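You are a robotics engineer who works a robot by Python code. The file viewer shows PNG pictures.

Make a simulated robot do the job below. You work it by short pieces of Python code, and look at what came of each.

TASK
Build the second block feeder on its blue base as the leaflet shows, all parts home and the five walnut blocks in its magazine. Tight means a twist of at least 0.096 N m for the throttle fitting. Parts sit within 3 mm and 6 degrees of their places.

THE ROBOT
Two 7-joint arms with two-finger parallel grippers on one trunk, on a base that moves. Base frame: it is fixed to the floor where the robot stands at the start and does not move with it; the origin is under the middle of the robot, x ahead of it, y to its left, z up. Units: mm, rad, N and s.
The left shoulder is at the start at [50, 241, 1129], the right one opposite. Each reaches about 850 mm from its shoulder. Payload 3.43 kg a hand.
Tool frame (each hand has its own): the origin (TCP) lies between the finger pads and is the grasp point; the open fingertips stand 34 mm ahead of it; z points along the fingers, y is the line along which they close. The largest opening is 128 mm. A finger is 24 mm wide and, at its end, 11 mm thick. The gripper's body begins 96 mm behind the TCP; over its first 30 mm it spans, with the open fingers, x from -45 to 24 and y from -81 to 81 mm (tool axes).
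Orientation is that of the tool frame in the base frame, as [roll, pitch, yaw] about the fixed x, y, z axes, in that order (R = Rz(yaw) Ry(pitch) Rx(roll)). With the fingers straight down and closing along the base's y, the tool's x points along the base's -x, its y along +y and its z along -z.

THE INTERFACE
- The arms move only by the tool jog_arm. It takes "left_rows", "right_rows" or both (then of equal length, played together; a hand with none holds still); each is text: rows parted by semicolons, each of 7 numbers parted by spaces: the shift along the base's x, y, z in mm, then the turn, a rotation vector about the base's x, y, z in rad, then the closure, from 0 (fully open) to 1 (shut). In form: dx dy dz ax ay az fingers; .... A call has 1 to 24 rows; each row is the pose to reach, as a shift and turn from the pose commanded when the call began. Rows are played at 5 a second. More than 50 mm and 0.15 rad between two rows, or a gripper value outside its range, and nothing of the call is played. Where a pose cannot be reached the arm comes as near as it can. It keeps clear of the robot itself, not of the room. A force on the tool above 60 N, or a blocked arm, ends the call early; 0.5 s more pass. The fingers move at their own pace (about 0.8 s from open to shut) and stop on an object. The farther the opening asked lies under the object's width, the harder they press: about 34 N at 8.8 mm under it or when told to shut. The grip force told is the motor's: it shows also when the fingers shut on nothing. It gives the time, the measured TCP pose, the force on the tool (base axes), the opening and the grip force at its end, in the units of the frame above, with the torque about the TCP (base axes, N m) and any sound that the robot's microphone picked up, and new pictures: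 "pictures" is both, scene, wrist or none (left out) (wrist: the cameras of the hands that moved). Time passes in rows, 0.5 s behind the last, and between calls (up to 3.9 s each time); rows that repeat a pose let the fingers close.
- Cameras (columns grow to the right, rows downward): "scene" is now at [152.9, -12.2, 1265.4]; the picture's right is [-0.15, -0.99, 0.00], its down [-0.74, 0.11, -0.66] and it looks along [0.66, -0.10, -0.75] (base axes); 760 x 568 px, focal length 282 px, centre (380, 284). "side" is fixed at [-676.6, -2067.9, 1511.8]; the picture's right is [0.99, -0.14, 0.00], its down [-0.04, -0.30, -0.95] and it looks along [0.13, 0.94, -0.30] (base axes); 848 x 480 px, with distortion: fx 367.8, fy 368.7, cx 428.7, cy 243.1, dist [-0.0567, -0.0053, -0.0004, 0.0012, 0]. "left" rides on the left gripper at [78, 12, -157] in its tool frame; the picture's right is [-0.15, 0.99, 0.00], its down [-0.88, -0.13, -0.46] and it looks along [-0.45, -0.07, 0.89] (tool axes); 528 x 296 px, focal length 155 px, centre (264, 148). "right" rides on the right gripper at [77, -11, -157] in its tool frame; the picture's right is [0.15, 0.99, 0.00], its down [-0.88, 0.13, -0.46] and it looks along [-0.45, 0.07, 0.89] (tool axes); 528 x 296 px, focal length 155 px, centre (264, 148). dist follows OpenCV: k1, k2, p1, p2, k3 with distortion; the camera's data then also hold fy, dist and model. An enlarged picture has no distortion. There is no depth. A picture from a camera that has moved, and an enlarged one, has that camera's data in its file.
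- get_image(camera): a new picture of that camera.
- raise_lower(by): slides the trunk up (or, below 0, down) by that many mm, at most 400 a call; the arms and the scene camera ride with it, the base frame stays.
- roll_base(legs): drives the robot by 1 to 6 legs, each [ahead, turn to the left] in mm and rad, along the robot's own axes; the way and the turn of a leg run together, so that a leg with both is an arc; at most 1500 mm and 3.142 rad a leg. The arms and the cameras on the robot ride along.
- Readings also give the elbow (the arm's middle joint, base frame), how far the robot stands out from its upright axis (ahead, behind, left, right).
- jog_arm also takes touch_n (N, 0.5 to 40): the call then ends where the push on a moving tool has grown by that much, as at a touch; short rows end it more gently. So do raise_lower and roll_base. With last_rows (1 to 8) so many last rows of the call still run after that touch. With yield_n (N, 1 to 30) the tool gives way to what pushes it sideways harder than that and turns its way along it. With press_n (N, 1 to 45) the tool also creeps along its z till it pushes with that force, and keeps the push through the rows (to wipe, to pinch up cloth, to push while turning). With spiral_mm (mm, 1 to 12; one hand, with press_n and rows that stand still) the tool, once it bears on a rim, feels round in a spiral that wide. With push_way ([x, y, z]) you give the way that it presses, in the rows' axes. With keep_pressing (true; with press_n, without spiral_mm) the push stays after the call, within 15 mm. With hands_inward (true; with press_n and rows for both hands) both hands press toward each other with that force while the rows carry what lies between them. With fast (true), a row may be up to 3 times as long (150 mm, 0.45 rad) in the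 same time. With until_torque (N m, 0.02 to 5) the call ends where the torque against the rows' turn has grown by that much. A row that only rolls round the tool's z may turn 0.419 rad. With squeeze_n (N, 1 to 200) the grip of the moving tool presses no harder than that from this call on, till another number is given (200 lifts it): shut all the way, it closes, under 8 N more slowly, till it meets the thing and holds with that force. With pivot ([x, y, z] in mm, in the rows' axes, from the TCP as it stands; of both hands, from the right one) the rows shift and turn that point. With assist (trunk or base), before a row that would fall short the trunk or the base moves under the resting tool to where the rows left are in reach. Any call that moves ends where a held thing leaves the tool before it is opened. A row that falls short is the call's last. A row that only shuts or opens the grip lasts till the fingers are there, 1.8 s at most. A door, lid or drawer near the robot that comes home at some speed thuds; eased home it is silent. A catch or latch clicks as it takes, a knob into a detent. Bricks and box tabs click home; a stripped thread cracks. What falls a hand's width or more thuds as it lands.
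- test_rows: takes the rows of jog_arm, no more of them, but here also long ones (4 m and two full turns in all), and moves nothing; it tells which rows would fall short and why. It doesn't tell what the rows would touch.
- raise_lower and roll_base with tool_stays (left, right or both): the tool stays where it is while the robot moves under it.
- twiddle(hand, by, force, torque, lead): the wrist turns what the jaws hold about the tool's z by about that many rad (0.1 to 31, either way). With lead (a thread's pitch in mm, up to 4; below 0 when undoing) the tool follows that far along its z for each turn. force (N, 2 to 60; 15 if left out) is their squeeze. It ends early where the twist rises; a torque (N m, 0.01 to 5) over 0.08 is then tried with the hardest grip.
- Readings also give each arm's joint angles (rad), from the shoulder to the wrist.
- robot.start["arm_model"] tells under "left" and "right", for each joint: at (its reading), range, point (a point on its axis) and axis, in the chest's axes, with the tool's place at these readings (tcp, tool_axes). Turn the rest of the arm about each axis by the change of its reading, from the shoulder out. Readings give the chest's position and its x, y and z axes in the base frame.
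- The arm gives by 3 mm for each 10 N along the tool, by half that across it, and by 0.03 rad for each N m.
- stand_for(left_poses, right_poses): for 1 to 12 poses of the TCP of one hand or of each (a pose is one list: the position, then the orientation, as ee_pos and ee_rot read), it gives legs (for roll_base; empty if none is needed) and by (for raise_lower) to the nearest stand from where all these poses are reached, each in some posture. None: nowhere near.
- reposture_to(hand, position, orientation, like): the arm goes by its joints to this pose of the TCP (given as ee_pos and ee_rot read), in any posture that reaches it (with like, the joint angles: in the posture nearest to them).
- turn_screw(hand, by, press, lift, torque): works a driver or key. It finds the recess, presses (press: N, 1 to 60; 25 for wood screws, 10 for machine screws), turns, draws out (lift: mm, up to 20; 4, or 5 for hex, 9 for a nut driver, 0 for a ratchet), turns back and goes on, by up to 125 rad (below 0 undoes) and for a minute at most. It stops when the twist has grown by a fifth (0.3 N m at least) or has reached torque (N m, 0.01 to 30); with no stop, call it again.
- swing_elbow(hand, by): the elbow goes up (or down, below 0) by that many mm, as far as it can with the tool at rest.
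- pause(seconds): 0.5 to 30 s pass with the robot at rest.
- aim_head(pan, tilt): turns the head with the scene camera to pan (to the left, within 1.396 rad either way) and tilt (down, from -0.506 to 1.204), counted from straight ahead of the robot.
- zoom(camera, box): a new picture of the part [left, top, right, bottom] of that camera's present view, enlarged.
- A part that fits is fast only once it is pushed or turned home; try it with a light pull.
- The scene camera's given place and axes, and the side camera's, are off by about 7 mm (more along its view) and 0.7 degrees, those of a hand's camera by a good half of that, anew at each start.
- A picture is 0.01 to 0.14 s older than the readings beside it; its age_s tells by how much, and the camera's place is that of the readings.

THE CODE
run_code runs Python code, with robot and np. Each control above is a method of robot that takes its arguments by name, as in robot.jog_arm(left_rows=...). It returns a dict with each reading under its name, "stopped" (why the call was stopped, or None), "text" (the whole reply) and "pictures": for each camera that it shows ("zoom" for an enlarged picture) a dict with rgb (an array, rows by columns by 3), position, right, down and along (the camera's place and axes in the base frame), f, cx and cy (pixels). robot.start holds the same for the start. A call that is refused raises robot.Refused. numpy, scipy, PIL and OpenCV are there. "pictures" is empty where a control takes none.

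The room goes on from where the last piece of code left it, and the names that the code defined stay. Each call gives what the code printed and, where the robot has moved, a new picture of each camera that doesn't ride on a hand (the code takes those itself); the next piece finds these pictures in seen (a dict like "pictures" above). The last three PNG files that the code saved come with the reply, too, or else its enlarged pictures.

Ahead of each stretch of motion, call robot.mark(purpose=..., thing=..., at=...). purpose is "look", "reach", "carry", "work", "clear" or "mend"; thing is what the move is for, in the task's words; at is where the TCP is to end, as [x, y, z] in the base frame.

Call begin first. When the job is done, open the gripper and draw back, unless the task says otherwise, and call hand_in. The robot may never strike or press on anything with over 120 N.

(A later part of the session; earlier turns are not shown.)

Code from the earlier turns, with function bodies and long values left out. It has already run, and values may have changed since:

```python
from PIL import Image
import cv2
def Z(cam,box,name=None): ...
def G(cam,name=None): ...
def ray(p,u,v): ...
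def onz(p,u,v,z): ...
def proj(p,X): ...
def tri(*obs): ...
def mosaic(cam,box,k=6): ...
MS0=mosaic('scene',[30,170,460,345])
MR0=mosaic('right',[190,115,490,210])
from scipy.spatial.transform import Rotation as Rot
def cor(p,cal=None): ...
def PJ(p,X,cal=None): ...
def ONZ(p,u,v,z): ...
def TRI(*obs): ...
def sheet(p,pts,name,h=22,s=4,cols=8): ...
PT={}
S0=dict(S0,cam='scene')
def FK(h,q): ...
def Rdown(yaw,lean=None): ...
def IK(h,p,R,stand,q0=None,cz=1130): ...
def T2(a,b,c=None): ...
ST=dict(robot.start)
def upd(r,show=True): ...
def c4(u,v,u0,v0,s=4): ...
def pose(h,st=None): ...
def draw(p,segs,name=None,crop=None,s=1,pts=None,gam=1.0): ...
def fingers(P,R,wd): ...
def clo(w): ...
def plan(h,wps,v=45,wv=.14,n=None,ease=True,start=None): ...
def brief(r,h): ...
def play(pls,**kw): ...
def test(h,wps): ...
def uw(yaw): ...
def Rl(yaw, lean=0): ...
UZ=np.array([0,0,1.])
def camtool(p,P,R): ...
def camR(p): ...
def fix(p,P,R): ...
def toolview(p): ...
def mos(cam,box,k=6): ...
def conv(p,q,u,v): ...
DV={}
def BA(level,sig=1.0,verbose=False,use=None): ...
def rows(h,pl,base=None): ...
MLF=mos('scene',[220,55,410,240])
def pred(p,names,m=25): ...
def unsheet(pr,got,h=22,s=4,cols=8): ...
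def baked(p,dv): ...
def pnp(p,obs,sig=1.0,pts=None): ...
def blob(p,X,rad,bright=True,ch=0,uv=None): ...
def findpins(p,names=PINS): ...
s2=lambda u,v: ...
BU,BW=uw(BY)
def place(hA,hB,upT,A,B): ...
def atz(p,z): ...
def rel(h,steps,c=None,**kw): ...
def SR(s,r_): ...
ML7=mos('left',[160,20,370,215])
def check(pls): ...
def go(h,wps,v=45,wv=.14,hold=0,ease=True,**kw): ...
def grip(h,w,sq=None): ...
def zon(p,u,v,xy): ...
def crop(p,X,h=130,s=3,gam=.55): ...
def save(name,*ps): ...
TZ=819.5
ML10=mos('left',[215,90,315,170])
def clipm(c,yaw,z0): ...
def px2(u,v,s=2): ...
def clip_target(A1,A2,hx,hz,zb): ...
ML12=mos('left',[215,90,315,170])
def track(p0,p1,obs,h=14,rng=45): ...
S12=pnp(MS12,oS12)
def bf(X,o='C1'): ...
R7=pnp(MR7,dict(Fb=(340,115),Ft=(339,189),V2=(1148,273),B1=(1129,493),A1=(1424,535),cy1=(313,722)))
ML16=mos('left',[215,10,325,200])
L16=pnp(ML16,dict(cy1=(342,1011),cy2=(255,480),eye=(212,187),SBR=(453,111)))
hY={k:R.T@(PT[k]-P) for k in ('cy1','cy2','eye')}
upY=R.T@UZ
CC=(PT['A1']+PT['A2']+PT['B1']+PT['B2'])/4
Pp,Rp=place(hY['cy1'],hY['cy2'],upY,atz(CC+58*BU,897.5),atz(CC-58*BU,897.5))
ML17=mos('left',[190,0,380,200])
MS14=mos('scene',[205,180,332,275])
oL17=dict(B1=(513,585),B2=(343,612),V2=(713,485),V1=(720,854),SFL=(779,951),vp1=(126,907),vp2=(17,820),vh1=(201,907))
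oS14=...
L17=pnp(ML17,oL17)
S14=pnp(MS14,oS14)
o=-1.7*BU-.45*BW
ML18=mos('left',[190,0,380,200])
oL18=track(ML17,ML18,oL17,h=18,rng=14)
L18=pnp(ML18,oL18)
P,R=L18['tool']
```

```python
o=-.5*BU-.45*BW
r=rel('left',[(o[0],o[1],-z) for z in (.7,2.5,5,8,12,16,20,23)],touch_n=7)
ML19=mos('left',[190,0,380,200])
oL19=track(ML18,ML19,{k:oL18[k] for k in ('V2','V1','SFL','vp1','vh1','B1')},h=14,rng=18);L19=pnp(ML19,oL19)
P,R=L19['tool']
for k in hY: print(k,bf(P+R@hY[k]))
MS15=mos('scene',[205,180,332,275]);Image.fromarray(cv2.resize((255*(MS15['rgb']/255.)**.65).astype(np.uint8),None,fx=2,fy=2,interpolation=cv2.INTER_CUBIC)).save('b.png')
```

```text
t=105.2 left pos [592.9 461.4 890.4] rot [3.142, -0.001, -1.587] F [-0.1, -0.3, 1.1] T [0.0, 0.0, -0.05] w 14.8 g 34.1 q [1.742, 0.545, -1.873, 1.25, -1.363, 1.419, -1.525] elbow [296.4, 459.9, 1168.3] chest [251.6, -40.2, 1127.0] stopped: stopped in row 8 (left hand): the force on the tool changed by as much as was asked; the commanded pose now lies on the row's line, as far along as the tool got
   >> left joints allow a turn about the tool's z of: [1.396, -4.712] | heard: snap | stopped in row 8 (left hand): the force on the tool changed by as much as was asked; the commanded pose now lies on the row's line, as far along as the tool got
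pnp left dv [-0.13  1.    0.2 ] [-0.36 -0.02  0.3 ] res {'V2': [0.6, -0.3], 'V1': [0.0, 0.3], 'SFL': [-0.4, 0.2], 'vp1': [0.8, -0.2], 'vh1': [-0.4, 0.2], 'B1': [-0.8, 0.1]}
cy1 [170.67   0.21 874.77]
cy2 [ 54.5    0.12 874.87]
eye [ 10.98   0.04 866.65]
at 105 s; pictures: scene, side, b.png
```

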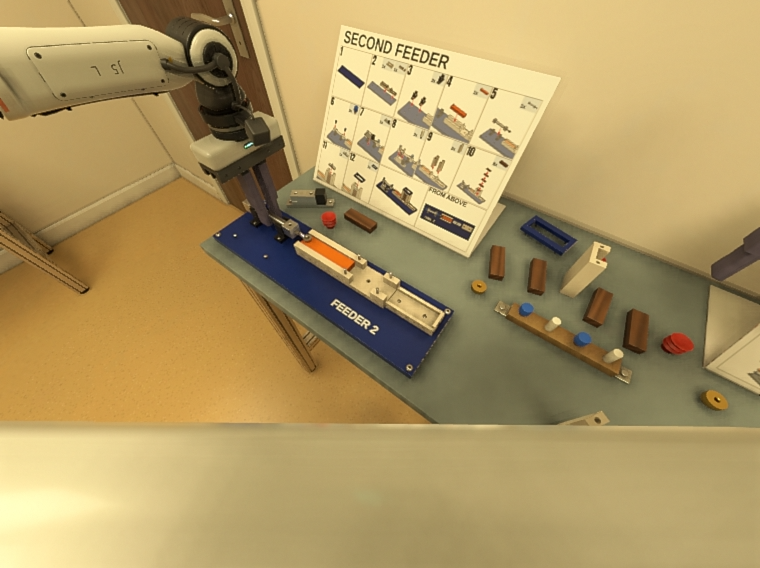

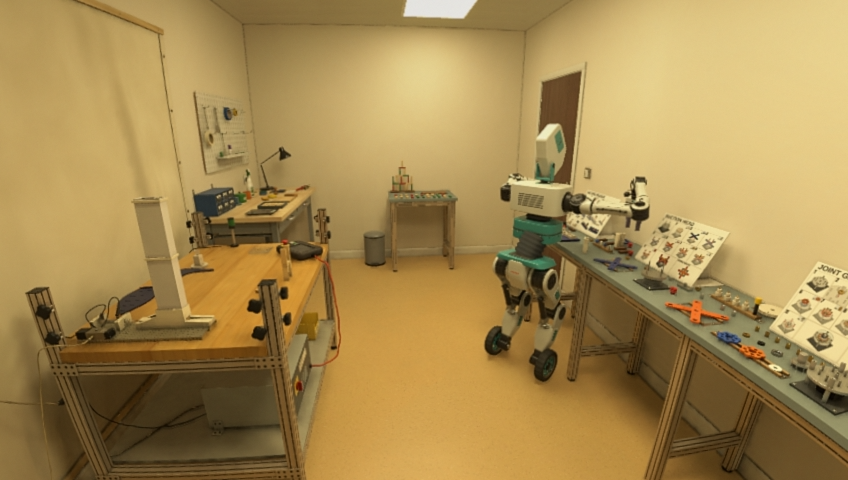

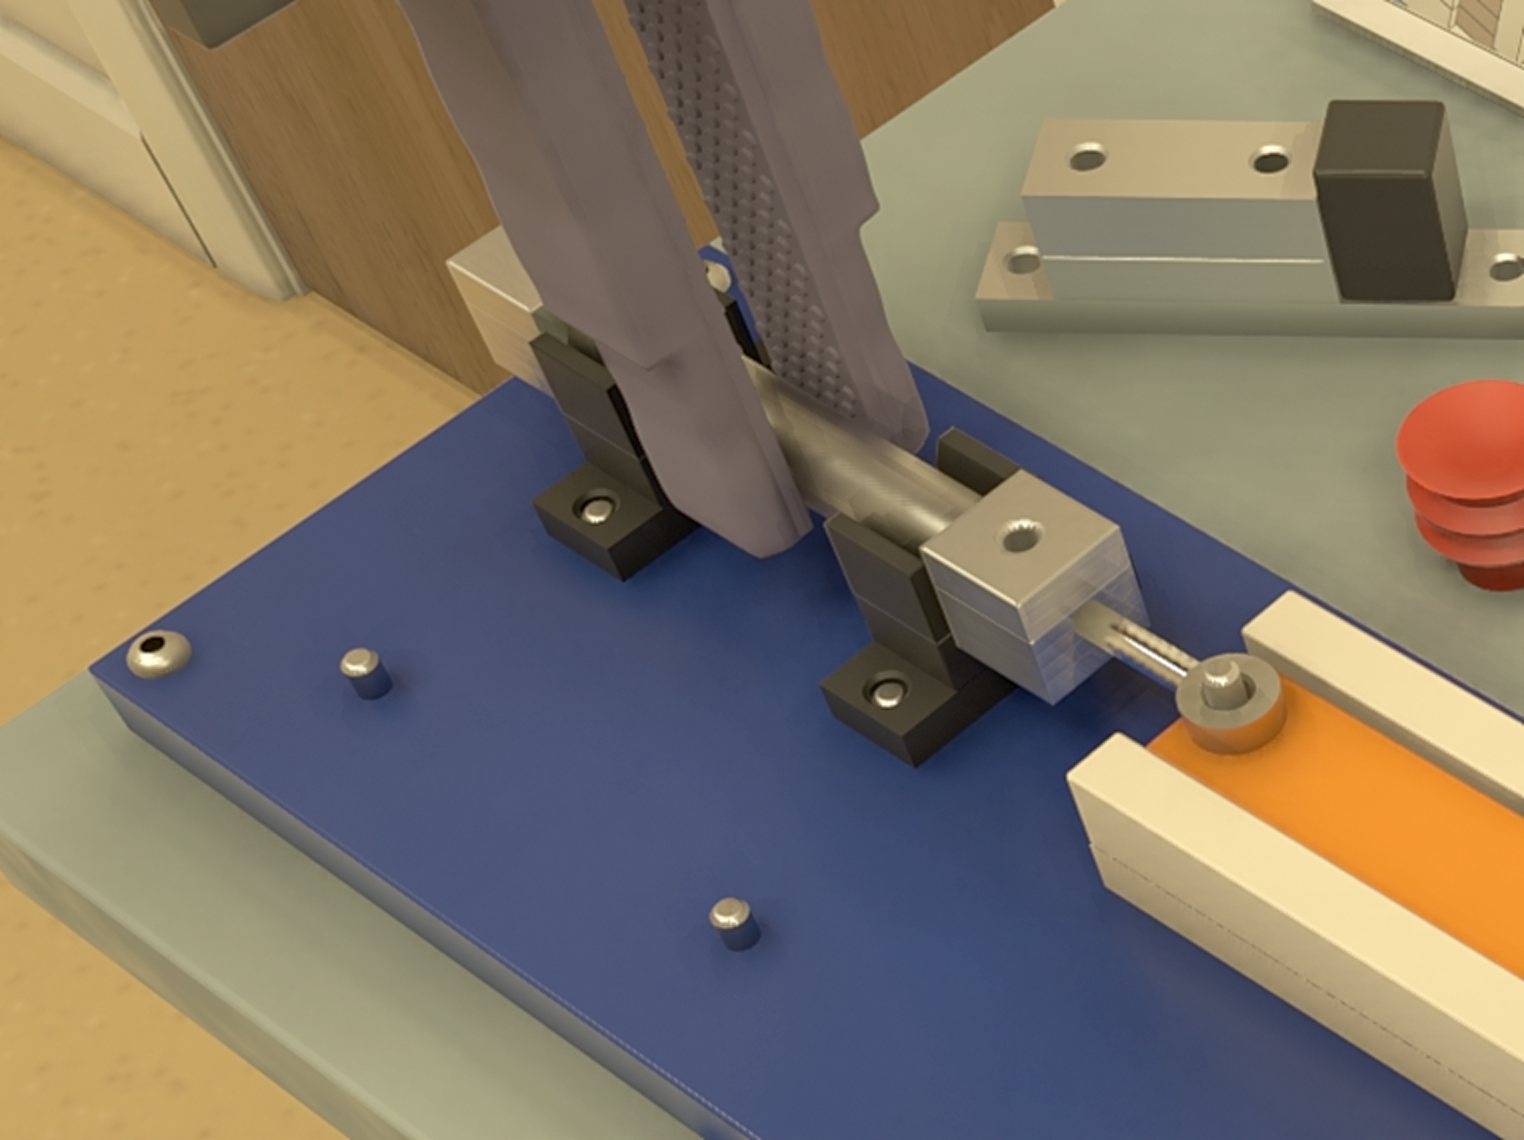

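```python
S15=pnp(MS15,track(MS14,MS15,oS14,rng=12))
print('seam',bf(zon(S15,*px2(860,602),PT['C1']+86.2*BU-13.9*BW)),'head',bf(zon(S15,*px2(1018,602),PT['C1']+43.4*BU-11*BW)),bf(zon(S15,*px2(1053,701),PT['C1']+43.4*BU-11*BW)))
print('port',bf(zon(S15,*px2(1021,535),PT['C1']+54.5*BU)))
for hd in (.2,.15,.1,.05,0):
    st=(250.5,-40,hd)
    print(hd,[IK('left',[*PT[k][:2],880],Rl(4.1),st,[1.6,-.2,-1.7,1.2,-1.4,1.4,2])[0][[1,3,6]] for k in ('k2','w2')],IK('left',[*PT['w2'][:2],880],Rl(4.1),st,[1.6,-.2,-1.7,1.2,-1.4,1.4,2])[1])
Rb=Rot.from_euler('z',.27).as_matrix()
for uv in ((1090,865),(1105,780),(1200,885),(1182,445),(1215,250),(1225,200)):
    X=ONZ(ML7,*uv,420);print(uv,X,Rb.T@(X-[250.5,-40,0]))
for uv in ((444,317),(459,316),(473,314)): print('leg top',ONZ(S0,*uv,745))
print(ONZ(MR0,962,128,745),ONZ(MR0,1012,137,745),ONZ(MR0,1003,36,180),ONZ(MR0,1050,58,180))
Kk=[crop(baked(MS0,DV['S0']),PT['k1']-12*UZ,70,4,.8),crop(baked(MS0,DV['S0']),PT['w1']-12*UZ,70,4,.8)];save('a.png',*Kk)
Image.fromarray(cv2.resize(MLF['rgb'][385:455,0:80],None,fx=8,fy=8,interpolation=cv2.INTER_CUBIC)).save('b.png')
```

```text
pnp scene dv [ 0.35  0.14 -0.04] [-0.34  0.25  0.44] res {'V1': [-0.7, -1.1], 'V2': [-0.4, -0.9], 'SFL': [-0.2, -0.3], 'A1': [1.0, 1.6], 'B1': [0.8, 1.6], 'vp1': [-0.4, -0.2], 'vp2': [0.6, -0.3], 'vh1': [-0.5, 0.0]}
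seam [ 86.03 -13.57 852.22] head [ 43.21 -10.68 874.99] [ 43.3  -10.82 852.98]
port [ 54.32   0.31 874.4 ]
0.2 [array([-0.32,  1.08,  2.14]), array([-0.38,  1.02,  2.16])] 16.728141898551506
0.15 [array([-0.25,  1.15,  2.19]), array([-0.38,  0.98,  2.17])] 3.1115007924116673
0.1 [array([-0.18,  1.22,  2.23]), array([-0.33,  1.02,  2.2 ])] 0.0006061787615607557
0.05 [array([-0.11,  1.28,  2.28]), array([-0.26,  1.1 ,  2.25])] 0.00031125996086985236
0 [array([-0.04,  1.34,  2.32]), array([-0.19,  1.17,  2.3 ])] 7.104533440309686e-05
(1090, 865) [184.23 223.88 420.  ] [  6.51 272.   420.  ]
(1105, 780) [186.11 149.57 420.  ] [-11.49 199.88 420.  ]
(1200, 885) [ 80.95 243.32 420.  ] [-87.83 318.28 420.  ]
(1182, 445) [ 178.77 -105.93  420.  ] [-86.71 -44.41 420.  ]
(1215, 250) [ 183.78 -231.62  420.  ] [-115.42 -166.88  420.  ]
(1225, 200) [ 183.86 -261.65  420.  ] [-123.34 -195.84  420.  ]
leg top [ 487.91 -209.9   745.  ]
leg top [ 485.88 -244.06  745.  ]
leg top [ 486.8 -277.2  745. ]
[481.91 126.14 745.  ] [483.28 159.79 745.  ] [544.44 499.83 180.  ] [562.88 569.16 180.  ]
at 105 s; pictures: a.png, b.png
```

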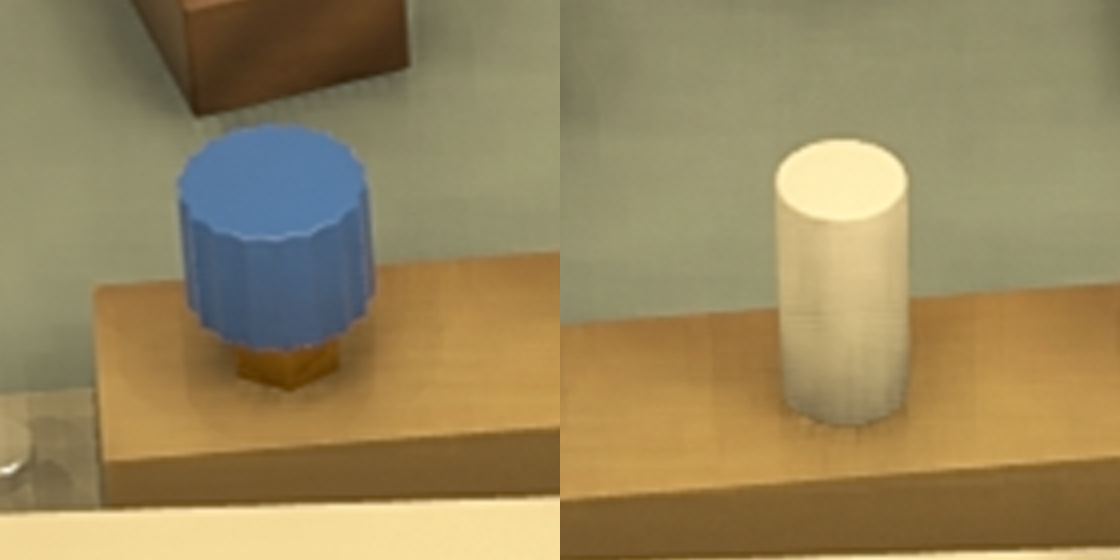

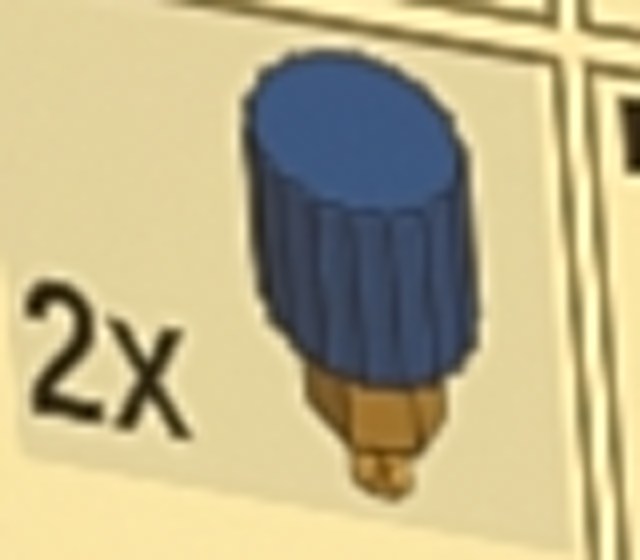

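```python
robot.mark(purpose='work',thing='cylinder (step 5)',at=(pose('left')[0]-2.5*UZ).tolist())
r=rel('left',[(0,0,-z) for z in (1.5,3.5,5.5,7.5)],touch_n=20)
MS16=mos('scene',[205,180,332,275]);Image.fromarray(cv2.resize((255*(MS16['rgb']/255.)**.65).astype(np.uint8),None,fx=2,fy=2,interpolation=cv2.INTER_CUBIC)).save('b.png')
S16=pnp(MS16,track(MS14,MS16,oS14,rng=12))
q=track(MS15,MS16,dict(port=px2(1021,535)),rng=12)['port'];print('port',bf(zon(S16,*q,PT['C1']+54.5*BU)))
```

```text
t=106.3 left pos [592.9 461.4 890.4] rot [-3.14, 0.001, -1.585] F [-1.9, -0.9, 12.2] T [-0.06, 0.16, -0.05] w 14.8 g 33.3 q [1.738, 0.543, -1.871, 1.246, -1.365, 1.417, -1.527] elbow [295.4, 459.5, 1164.2] chest [249.7, -41.0, 1126.5] stopped: None
   >> left joints allow a turn about the tool's z of: [1.396, -4.712]
pnp scene dv [ 0.41  0.12 -0.07] [-0.3   0.29  0.45] res {'V1': [-0.7, -1.1], 'V2': [-0.4, -0.9], 'SFL': [-0.2, -0.2], 'A1': [0.9, 1.6], 'B1': [0.8, 1.6], 'vp1': [-0.3, -0.1], 'vp2': [0.6, -0.3], 'vh1': [-0.5, -0.0]}
port [ 54.34   0.28 874.37]
at 106 s; pictures: scene, side, b.png
```

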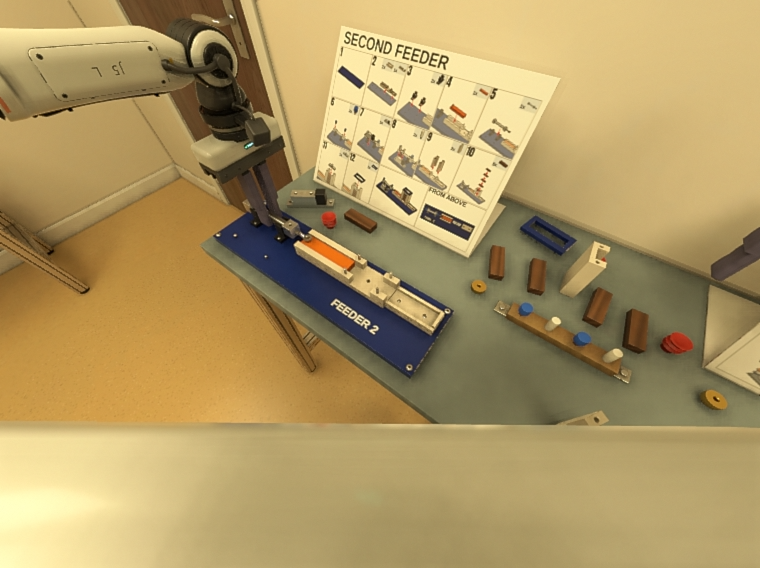

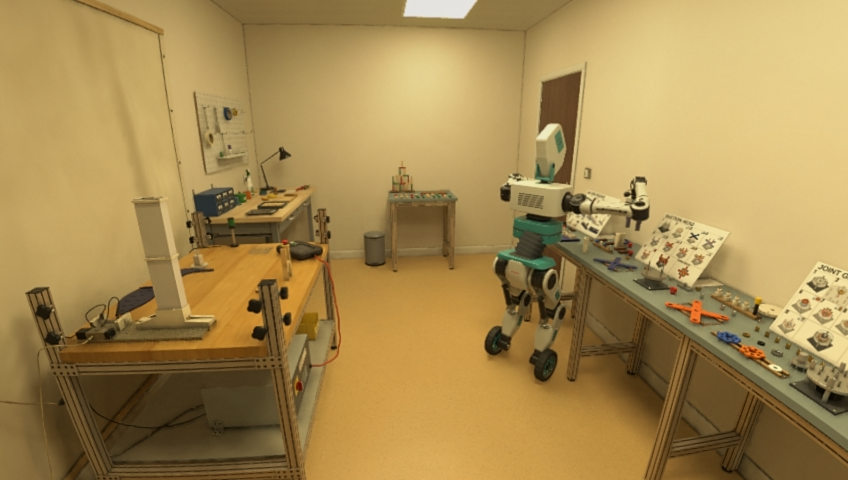

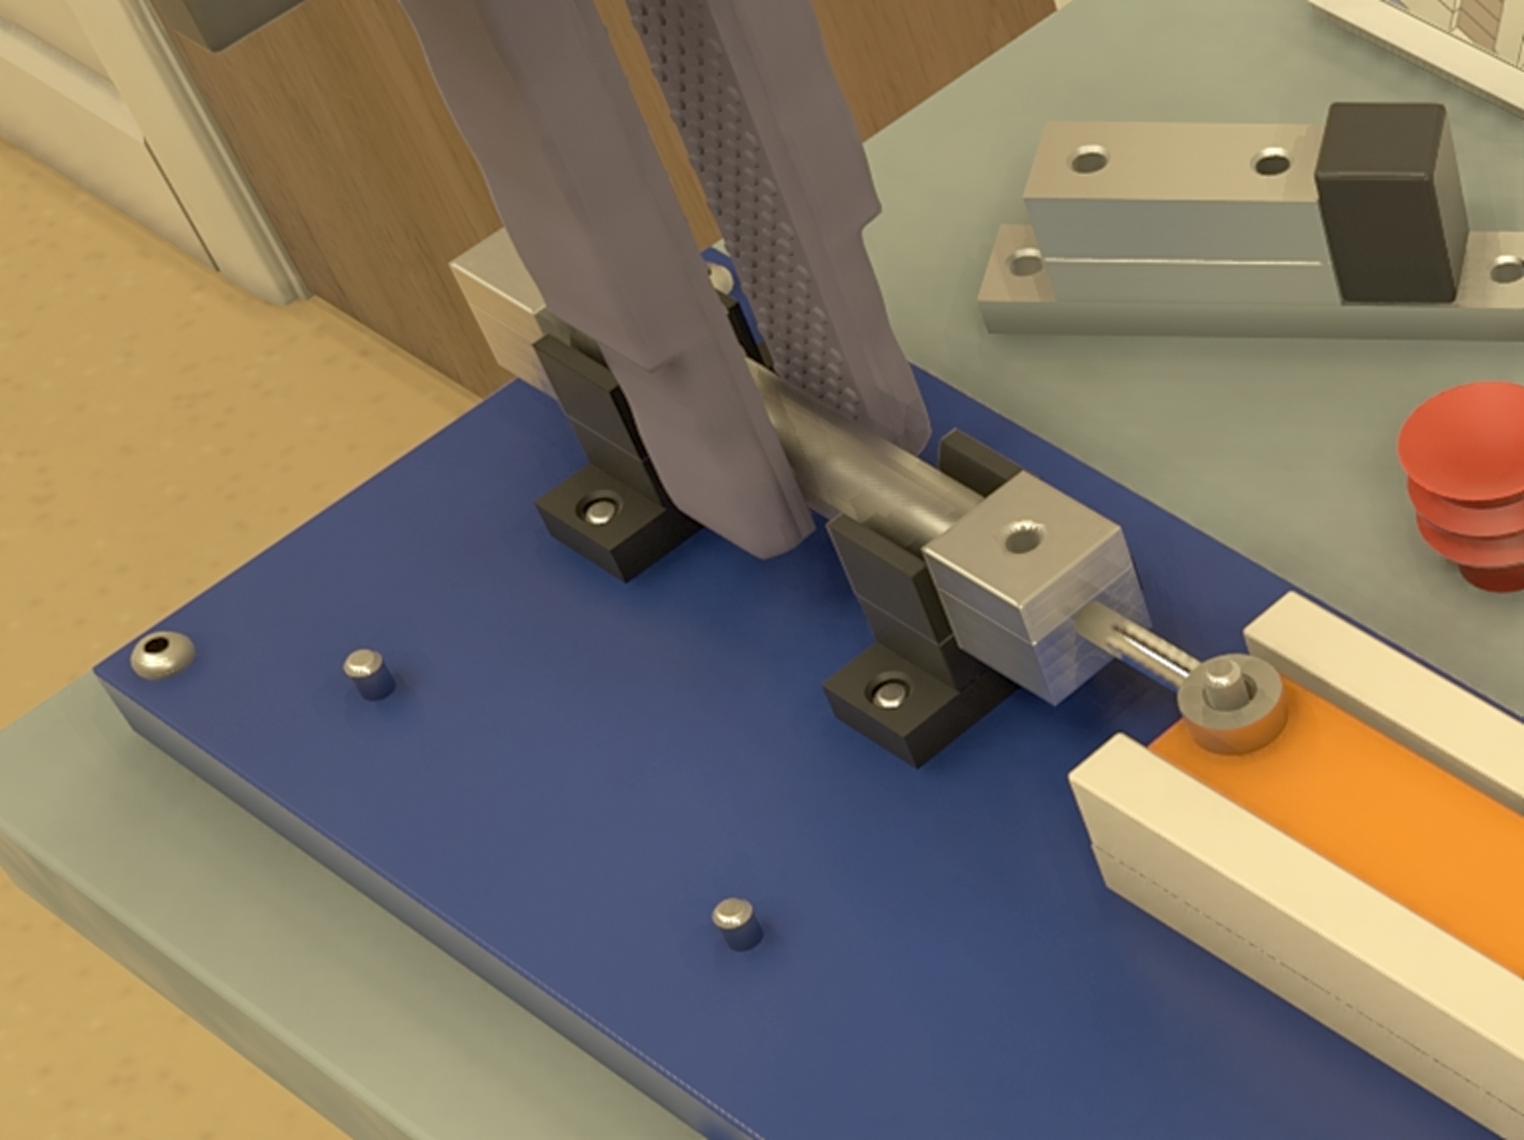

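```python
for M,pts in ((ML10,dict(bot=(600,410),foot=(600,435),saddle=(600,469),top=(456,541),topR=(741,503))),(ML12,dict(bot=(600,423),foot=(600,447),saddle=(600,485),top=(460,559),topR=(745,517)))):
    T=cor(toolview(M));P,R=M['tool']
    o,d=ray(T,*(np.array(px2(*pts['bot']))+.5));X=o+d*((P[2]-TZ)-o[2])/d[2];x0=X[0]
    print(x0,{k:round(P[2]-TZ-(lambda o,d:(o+d*(x0-o[0])/d[0])[2])(*ray(T,*(np.array(px2(*uv))+.5))),1) for k,uv in pts.items()})
Kc2=[crop(R7,PT['C1']+76*BU+12*UZ,130,3,.5),crop(S12,PT['C1']+149*BU+12*UZ,130,3,.5)]
save('a.png',*Kc2)
```

```text
10.959489398358059 {'bot': np.float64(0.0), 'foot': np.float64(8.3), 'saddle': np.float64(18.7), 'top': np.float64(32.6), 'topR': np.float64(33.5)}
9.215212859110267 {'bot': np.float64(0.0), 'foot': np.float64(7.9), 'saddle': np.float64(19.3), 'top': np.float64(33.7), 'topR': np.float64(33.6)}
at 106 s; pictures: a.png
```

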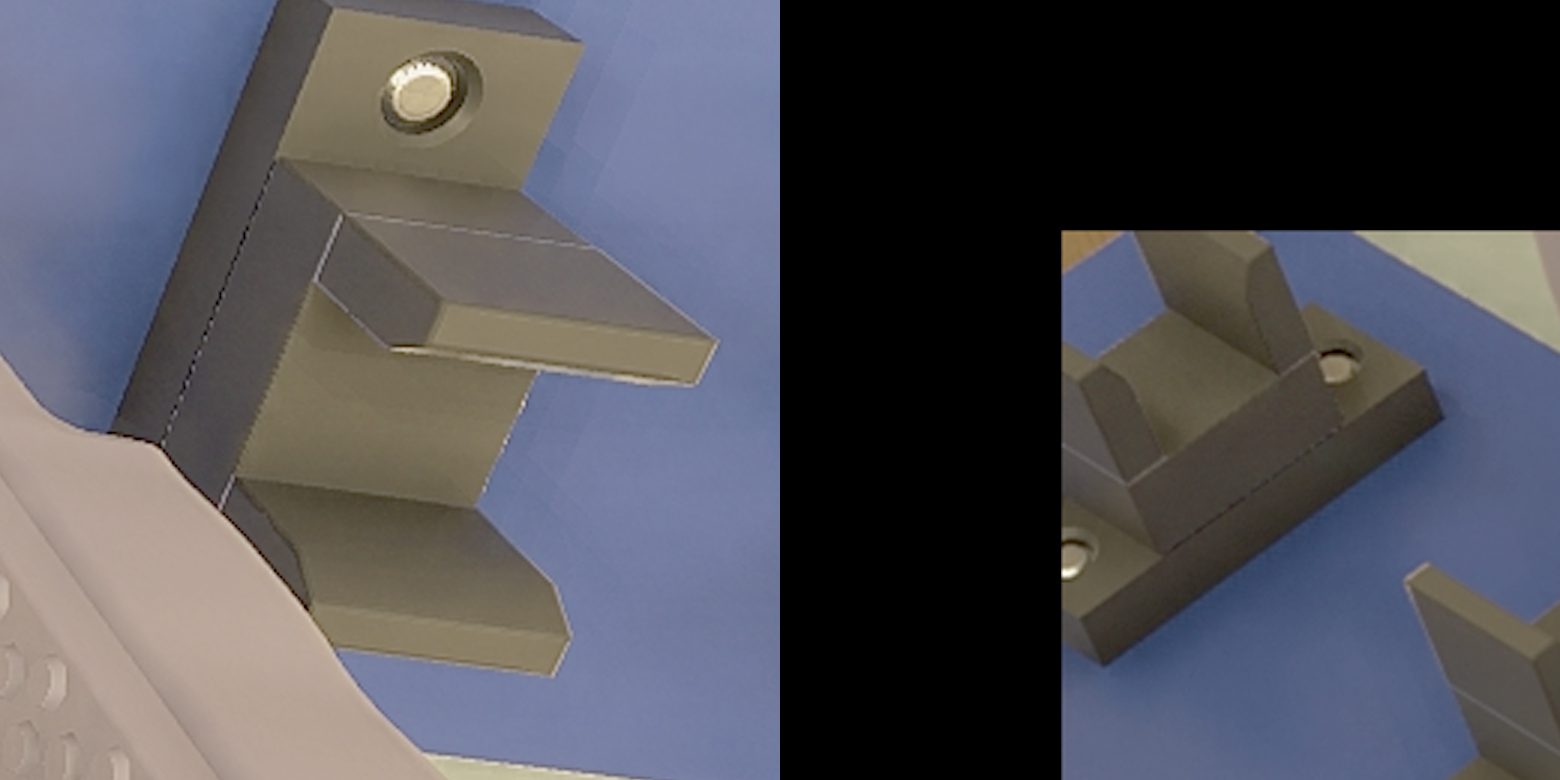

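```python
def onplane(p,uv,n,X0):
    o,d=ray(cor(p),uv[0]+.5,uv[1]+.5);return o+d*((X0-o)@n)/(d@n)
X0=PT['C1']+66.2*BU
for n,uv in dict(inner=(316,281),farinner=(235,478),seam=(342,215),foot=(331,8),footin=(277,158),top=(440,300)).items(): print(n,bf(onplane(Kc2[0],uv,BU,X0)))
X0=PT['C1']+139.3*BU
for n,uv in dict(inner=(1166,455),farinner=(1279,373),seam=(1128,485),foot=(1082,617),bot=(1104,665),top=(1078,381)).items(): print(n,bf(onplane(Kc2[1],(uv[0]-780,uv[1]),BU,X0)))
Kz=crop(S16,PT['C1']+60*BU-8*BW+20*UZ,70,8,.5);save('a.png',Kz)
```

```text
inner [ 66.2   -8.47 854.43]
farinner [ 66.2    8.48 854.56]
seam [ 66.2  -13.83 854.26]
foot [ 66.2  -25.85 842.56]
footin [ 66.2  -13.79 843.33]
top [ 66.2  -13.94 868.94]
inner [139.3   -8.27 854.81]
farinner [139.3    8.47 855.  ]
seam [139.3  -13.93 854.48]
foot [139.3  -25.69 843.21]
bot [139.3  -25.87 835.78]
top [139.3  -14.06 869.87]
at 106 s; pictures: a.png
```

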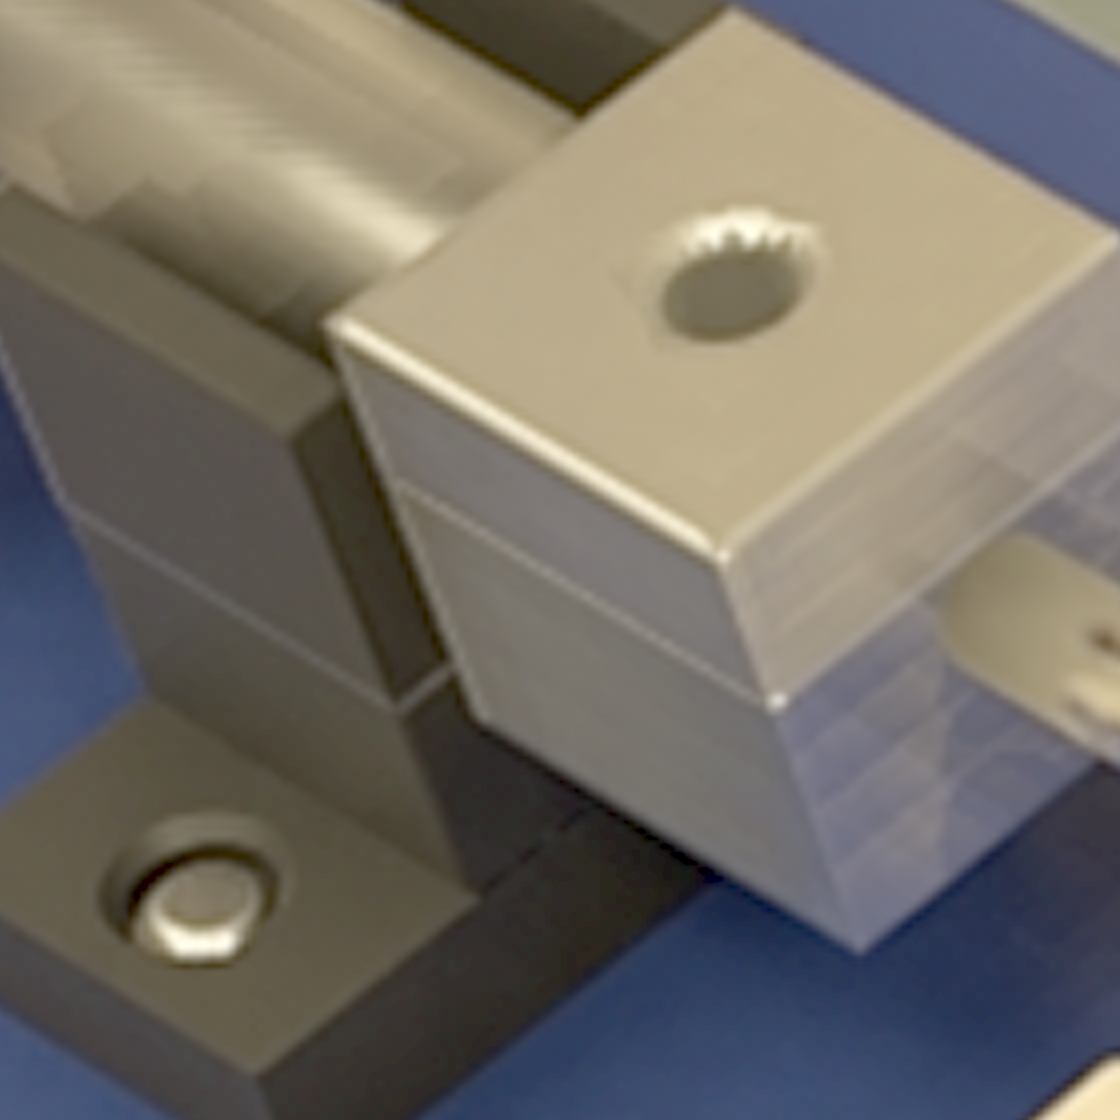

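```python
k=PT['k1'];fr=lambda r_:k+r_*np.array([-1,0,0])
print('knob r',np.linalg.norm(ONZ(Kk[0],179,186,k[2])-ONZ(Kk[0],370,176,k[2]))/2,'bottom',zon(Kk[0],285,350,fr(9.5)),'hex',zon(Kk[0],288,390,fr(5.5)))
k=PT['w1'];print('sil r',np.linalg.norm(ONZ(Kk[1],216,182,k[2])-ONZ(Kk[1],347,178,k[2]))/2,'bottom',zon(Kk[1],290,423,fr(6.5)))
PORT1=atz(PT['C1']+170.6*BU+.15*BW,874.3);PORT2=atz(PT['C1']+54.45*BU+.15*BW,874.3)
P,R=pose('left')
robot.mark(purpose='clear',thing='cylinder (step 5)',at=[490,400,975])
r=rel('left',[(0,0,6.5)],c=clo(28))
r=go('left',[(P+[0,0,45],R),([560,440,965],Rl(2.0)),([490,400,975],Rl(2.75),clo(30))])
Pk=atz(PT['k1'],843.5+34)
robot.mark(purpose='reach',thing='first throttle fitting (step 6)',at=Pk.tolist())
r=upd(robot.roll_base(legs=[[0,-0.525]]),False);print(r['robot x, y, heading'],r['stopped'],r['left_ee_pos'],r['right_ee_pos'])
r=go('left',[([685,40,950],Rl(3.5)),(Pk+[0,2,42],Rl(4.1)),(Pk+26*UZ,Rl(4.1))])
ML20=mos('left',[170,60,370,200]);P,R=pose('left')
draw(ML20,fingers(P,R,ST['left_width']),'a.png',pts=[PT[k] for k in ('k1','k2','w1','w2','nut','SBR','T2')],gam=.8);
```

```text
knob r 9.379808581530416 bottom [680.17 -28.78 843.82] hex [684.17 -28.84 835.64]
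sil r 6.460845195934574 bottom [682.97 -72.86 835.68]
t=107.3 left pos [592.1 462.2 889.4] rot [-3.14, 0.001, -1.585] F [0.2, -0.1, 0.1] T [0.02, 0.02, 0.01] w 27.7 g 0.0 q [1.74, 0.548, -1.871, 1.257, -1.367, 1.417, -1.522] elbow [294.4, 461.6, 1167.7] chest [250.8, -40.1, 1126.0] stopped: None
   >> left joints allow a turn about the tool's z of: [1.396, -4.712]
t=110.0 left pos [490.4 399.6 974.8] rot [3.138, 0.001, -0.394] F [0.0, 0.0, 0.4] T [0.05, 0.0, 0.0] w 29.6 g 0.0 q [2.04, 0.817, -1.908, 1.815, -1.257, 1.513, -0.065] elbow [200.9, 479.1, 1222.7] chest [251.4, -40.1, 1126.1] stopped: None
   >> left joints allow a turn about the tool's z of: [2.967, -3.316]
   err [ 0.4 -0.4 -0.2] [-2.94  2.3  -2.41] rows 11
[252.1, -40.8, 0.083] None [677.5, 220.0, 975.4] [614.1, -460.5, 1010.4]
t=115.5 left pos [690.3 -30.7 901.1] rot [-3.139, 0.001, 0.959] F [0.4, 0.0, 0.3] T [-0.01, -0.05, -0.02] w 29.6 g 0.1 q [1.988, 0.04, -2.049, 1.504, -1.084, 1.185, 2.14] elbow [566.1, 224.2, 1238.3] chest [251.5, -40.2, 1126.0] stopped: None
   >> left joints allow a turn about the tool's z of: [5.236, -1.222]
   err [ 0.65 -1.33 -2.4 ] [0.67 2.7  0.59] rows 15
at 116 s; pictures: scene, side, a.png
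```

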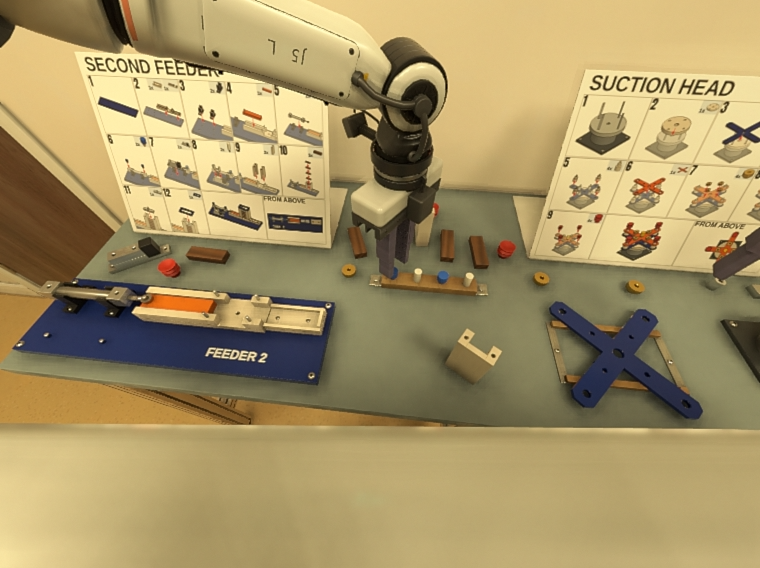

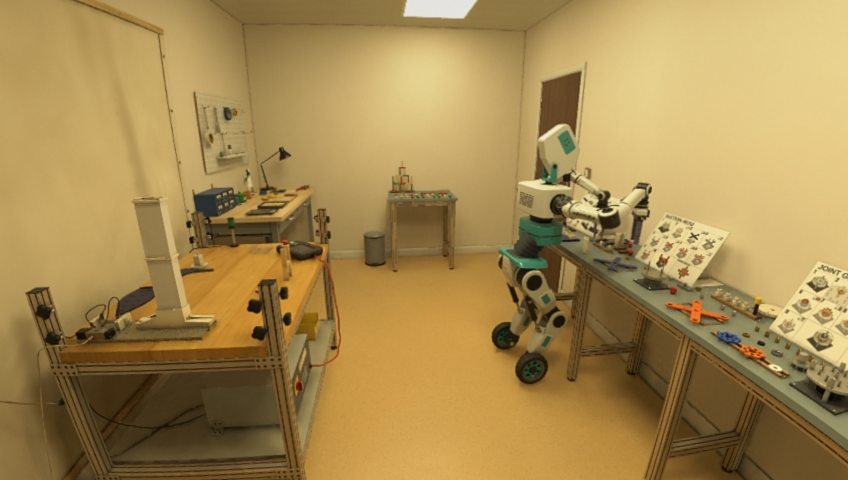

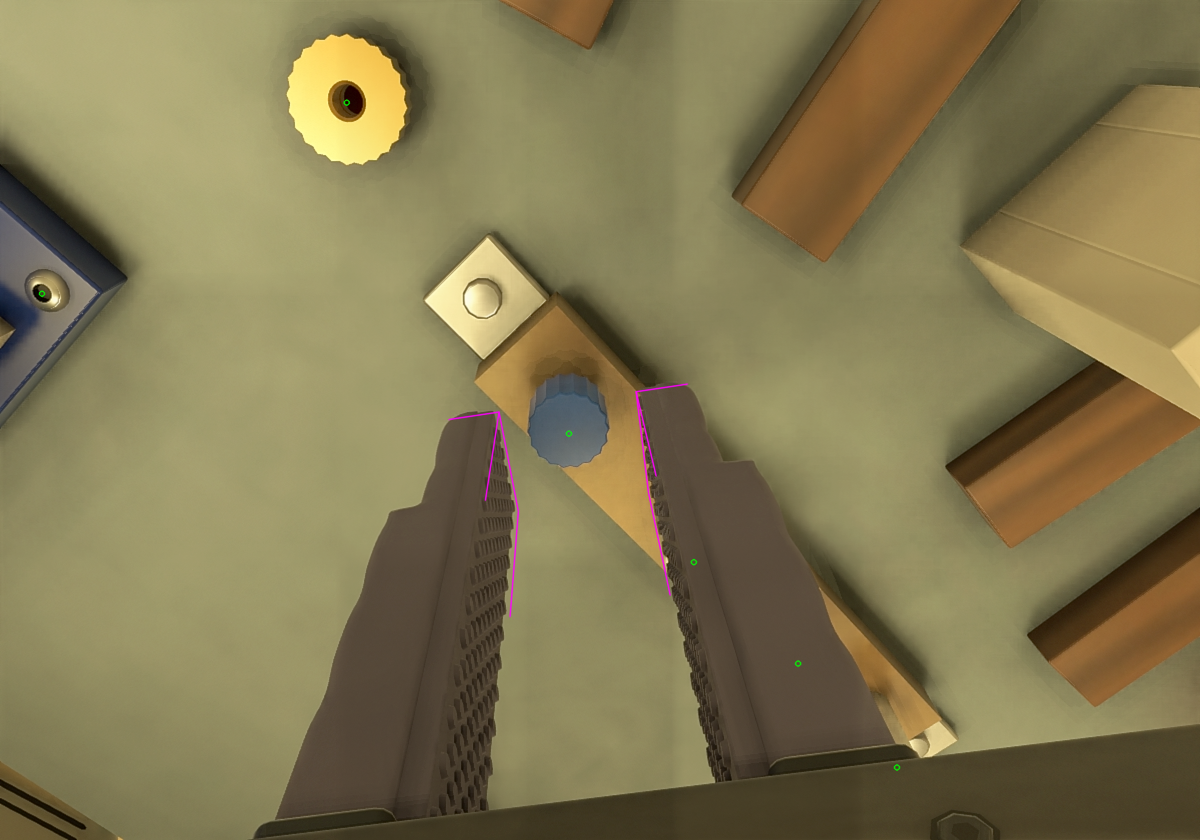

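```python
L20=pnp(ML20,dict(nut=(347,101),SBR=(41,293),k1=(568,430.5)))
P,R=L20['tool'];Pk=atz(PT['k1'],844+34)+R@[0,.3,0];o=Pk-P;print(o)
dr=Rot.from_matrix(Rl(4.1)@R.T).as_rotvec()
r=rel('left',[(*(o*t),*dr) for t in (.25,.6,.88,1)])
ML21=mos('left',[220,105,308,165]);P,R=pose('left')
draw(ML21,fingers(P,R,ST['left_width']),'a.png',pts=[PT['k1']],gam=.8,s=2.5);
```

```text
pnp left dv [-0.01  0.36 -0.15] [-0.01  0.13  0.6 ] res {'nut': [-0.9, -0.1], 'SBR': [0.6, -0.9], 'k1': [0.3, 1.1]}
[ -0.73   0.53 -23.35]
t=116.7 left pos [688.3 -29.  880.4] rot [-3.141, 0.001, 0.957] F [-1.0, -0.6, 0.6] T [0.0, 0.0, 0.01] w 29.6 g 0.1 q [1.953, 0.033, -2.077, 1.511, -1.115, 1.143, 2.154] elbow [570.7, 221.0, 1233.1] chest [251.4, -40.1, 1126.0] stopped: None
   >> left joints allow a turn about the tool's z of: [5.236, -1.047]
at 117 s; pictures: scene, side, a.png
```

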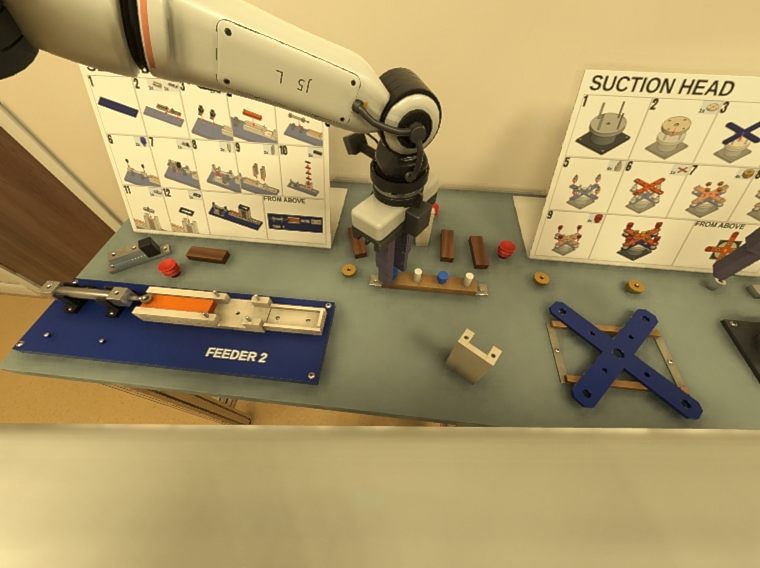

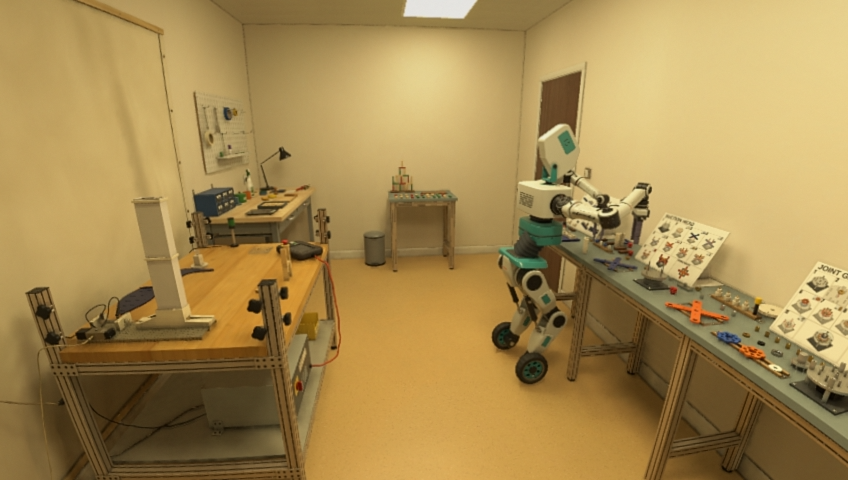

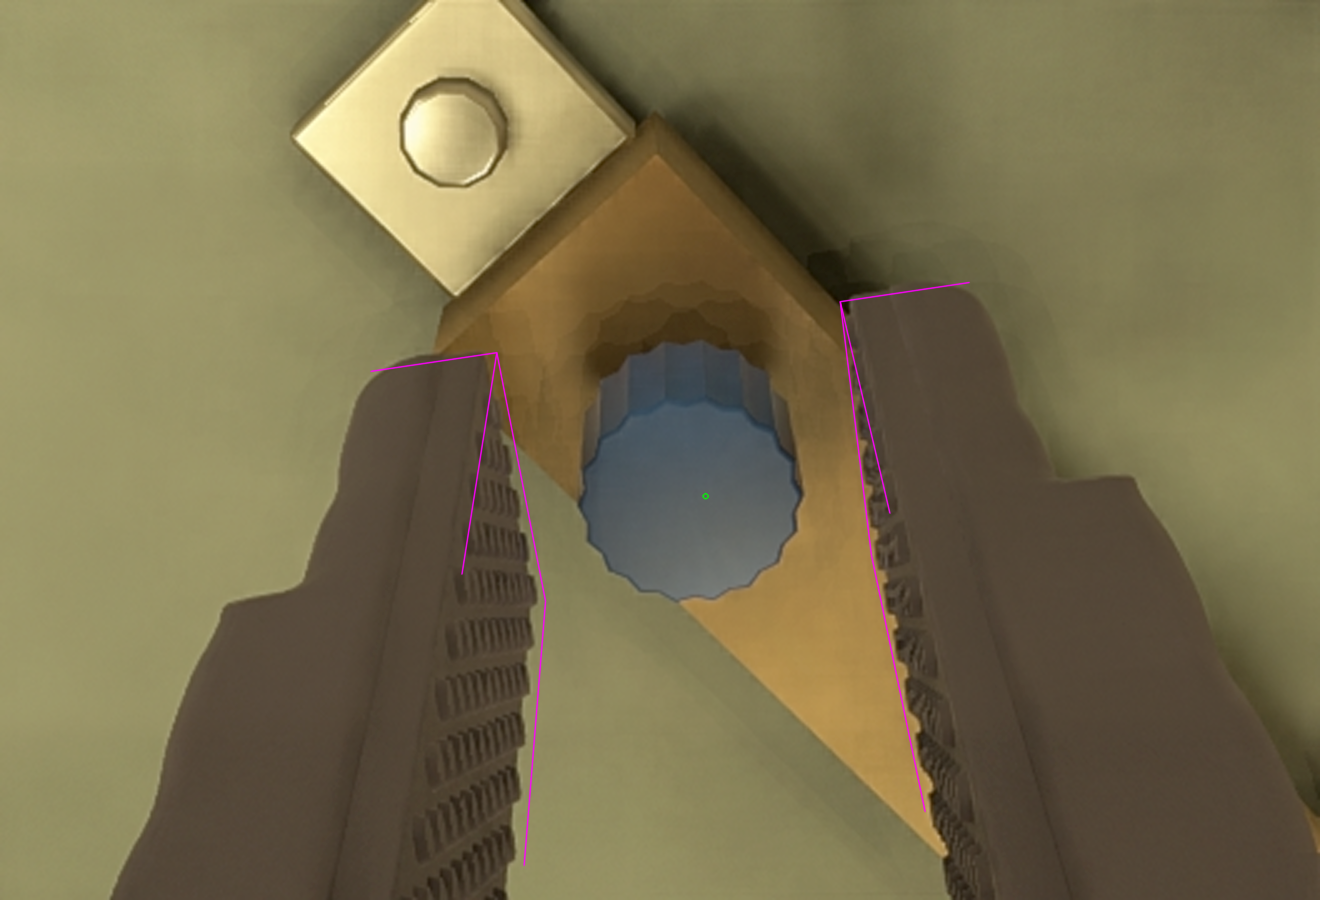

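```python
def intool(p,uv,zt):
    o,d=ray(cor(toolview(p)),uv[0]+.5,uv[1]+.5);return o+d*(zt-o[2])/d[2]
for zt in (21.5,23.5): print(intool(ML21,px2(691,500,2.5),zt))
sc=ONZ(L20,482,298,TZ+5.5);L21=pnp(ML21,dict(s=px2(454,131,2.5),k=px2(691,500,2.5)),pts=dict(s=sc,k=PT['k1']));P,R=L21['tool'];hk=R.T@(PT['k1']-P);print(hk)
```

```text
[ 0.43  0.27 21.5 ]
[-0.45  0.18 23.5 ]
pnp left dv [ 1.06 -0.34 -0.34] [0.27 0.41 0.14] res {'s': [0.1, -0.5], 'k': [0.2, 0.4]}
[-0.52  0.2  23.47]
at 117 s; pictures: none, as the robot has not moved
```

```python
r=grip('left',6,22)
if 16<ST['left_width']<20.5:
    P,R=pose('left');Rk=Rl(4.1);Pp=PORT1+UZ*(8+49.5)-Rk@[hk[0],0,0]
    robot.mark(purpose='carry',thing='first throttle fitting (step 6)',at=(Pp-9*UZ).tolist())
    r=go('left',[(P+[0,0,22],R),([675,30,950],Rk),([610,440,960],Rk),(Pp+[1,-6,10],Rk),(Pp,Rk)])
    ML22=mos('left',[200,60,400,200]);MS17=mos('scene',[10,250,150,360])
    Image.fromarray((255*(ML22['rgb']/255.)**.7).astype(np.uint8)).save('a.png');Image.fromarray(cv2.resize((255*(MS17['rgb']/255.)**.65).astype(np.uint8),None,fx=1.8,fy=1.8,interpolation=cv2.INTER_CUBIC)).save('b.png')
```

```text
t=117.6 left pos [688.2 -29.  880.2] rot [-3.141, 0.001, 0.957] F [1.0, -0.6, -0.1] T [0.01, 0.0, 0.01] w 17.6 g 19.1 q [1.953, 0.033, -2.077, 1.511, -1.117, 1.143, 2.154] elbow [570.7, 221.0, 1233.1] chest [251.4, -40.2, 1126.0] stopped: None
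   >> left joints allow a turn about the tool's z of: [5.236, -1.047]
t=121.1 left pos [595.8 521.8 931.6] rot [-3.139, -0.001, 0.956] F [-0.4, -0.9, -0.3] T [-0.02, 0.02, 0.01] w 17.6 g 19.3 q [2.218, 1.484, -2.131, 1.623, -1.515, 1.655, 1.0] elbow [296.8, 515.3, 1141.3] chest [251.1, -39.4, 1123.2] stopped: None
   >> left joints allow a turn about the tool's z of: [4.014, -1.92]
   err [ 0.86  1.13 -0.2 ] [ 2.31  1.54 -2.41] rows 15
at 121 s; pictures: scene, side, a.png, b.png
```

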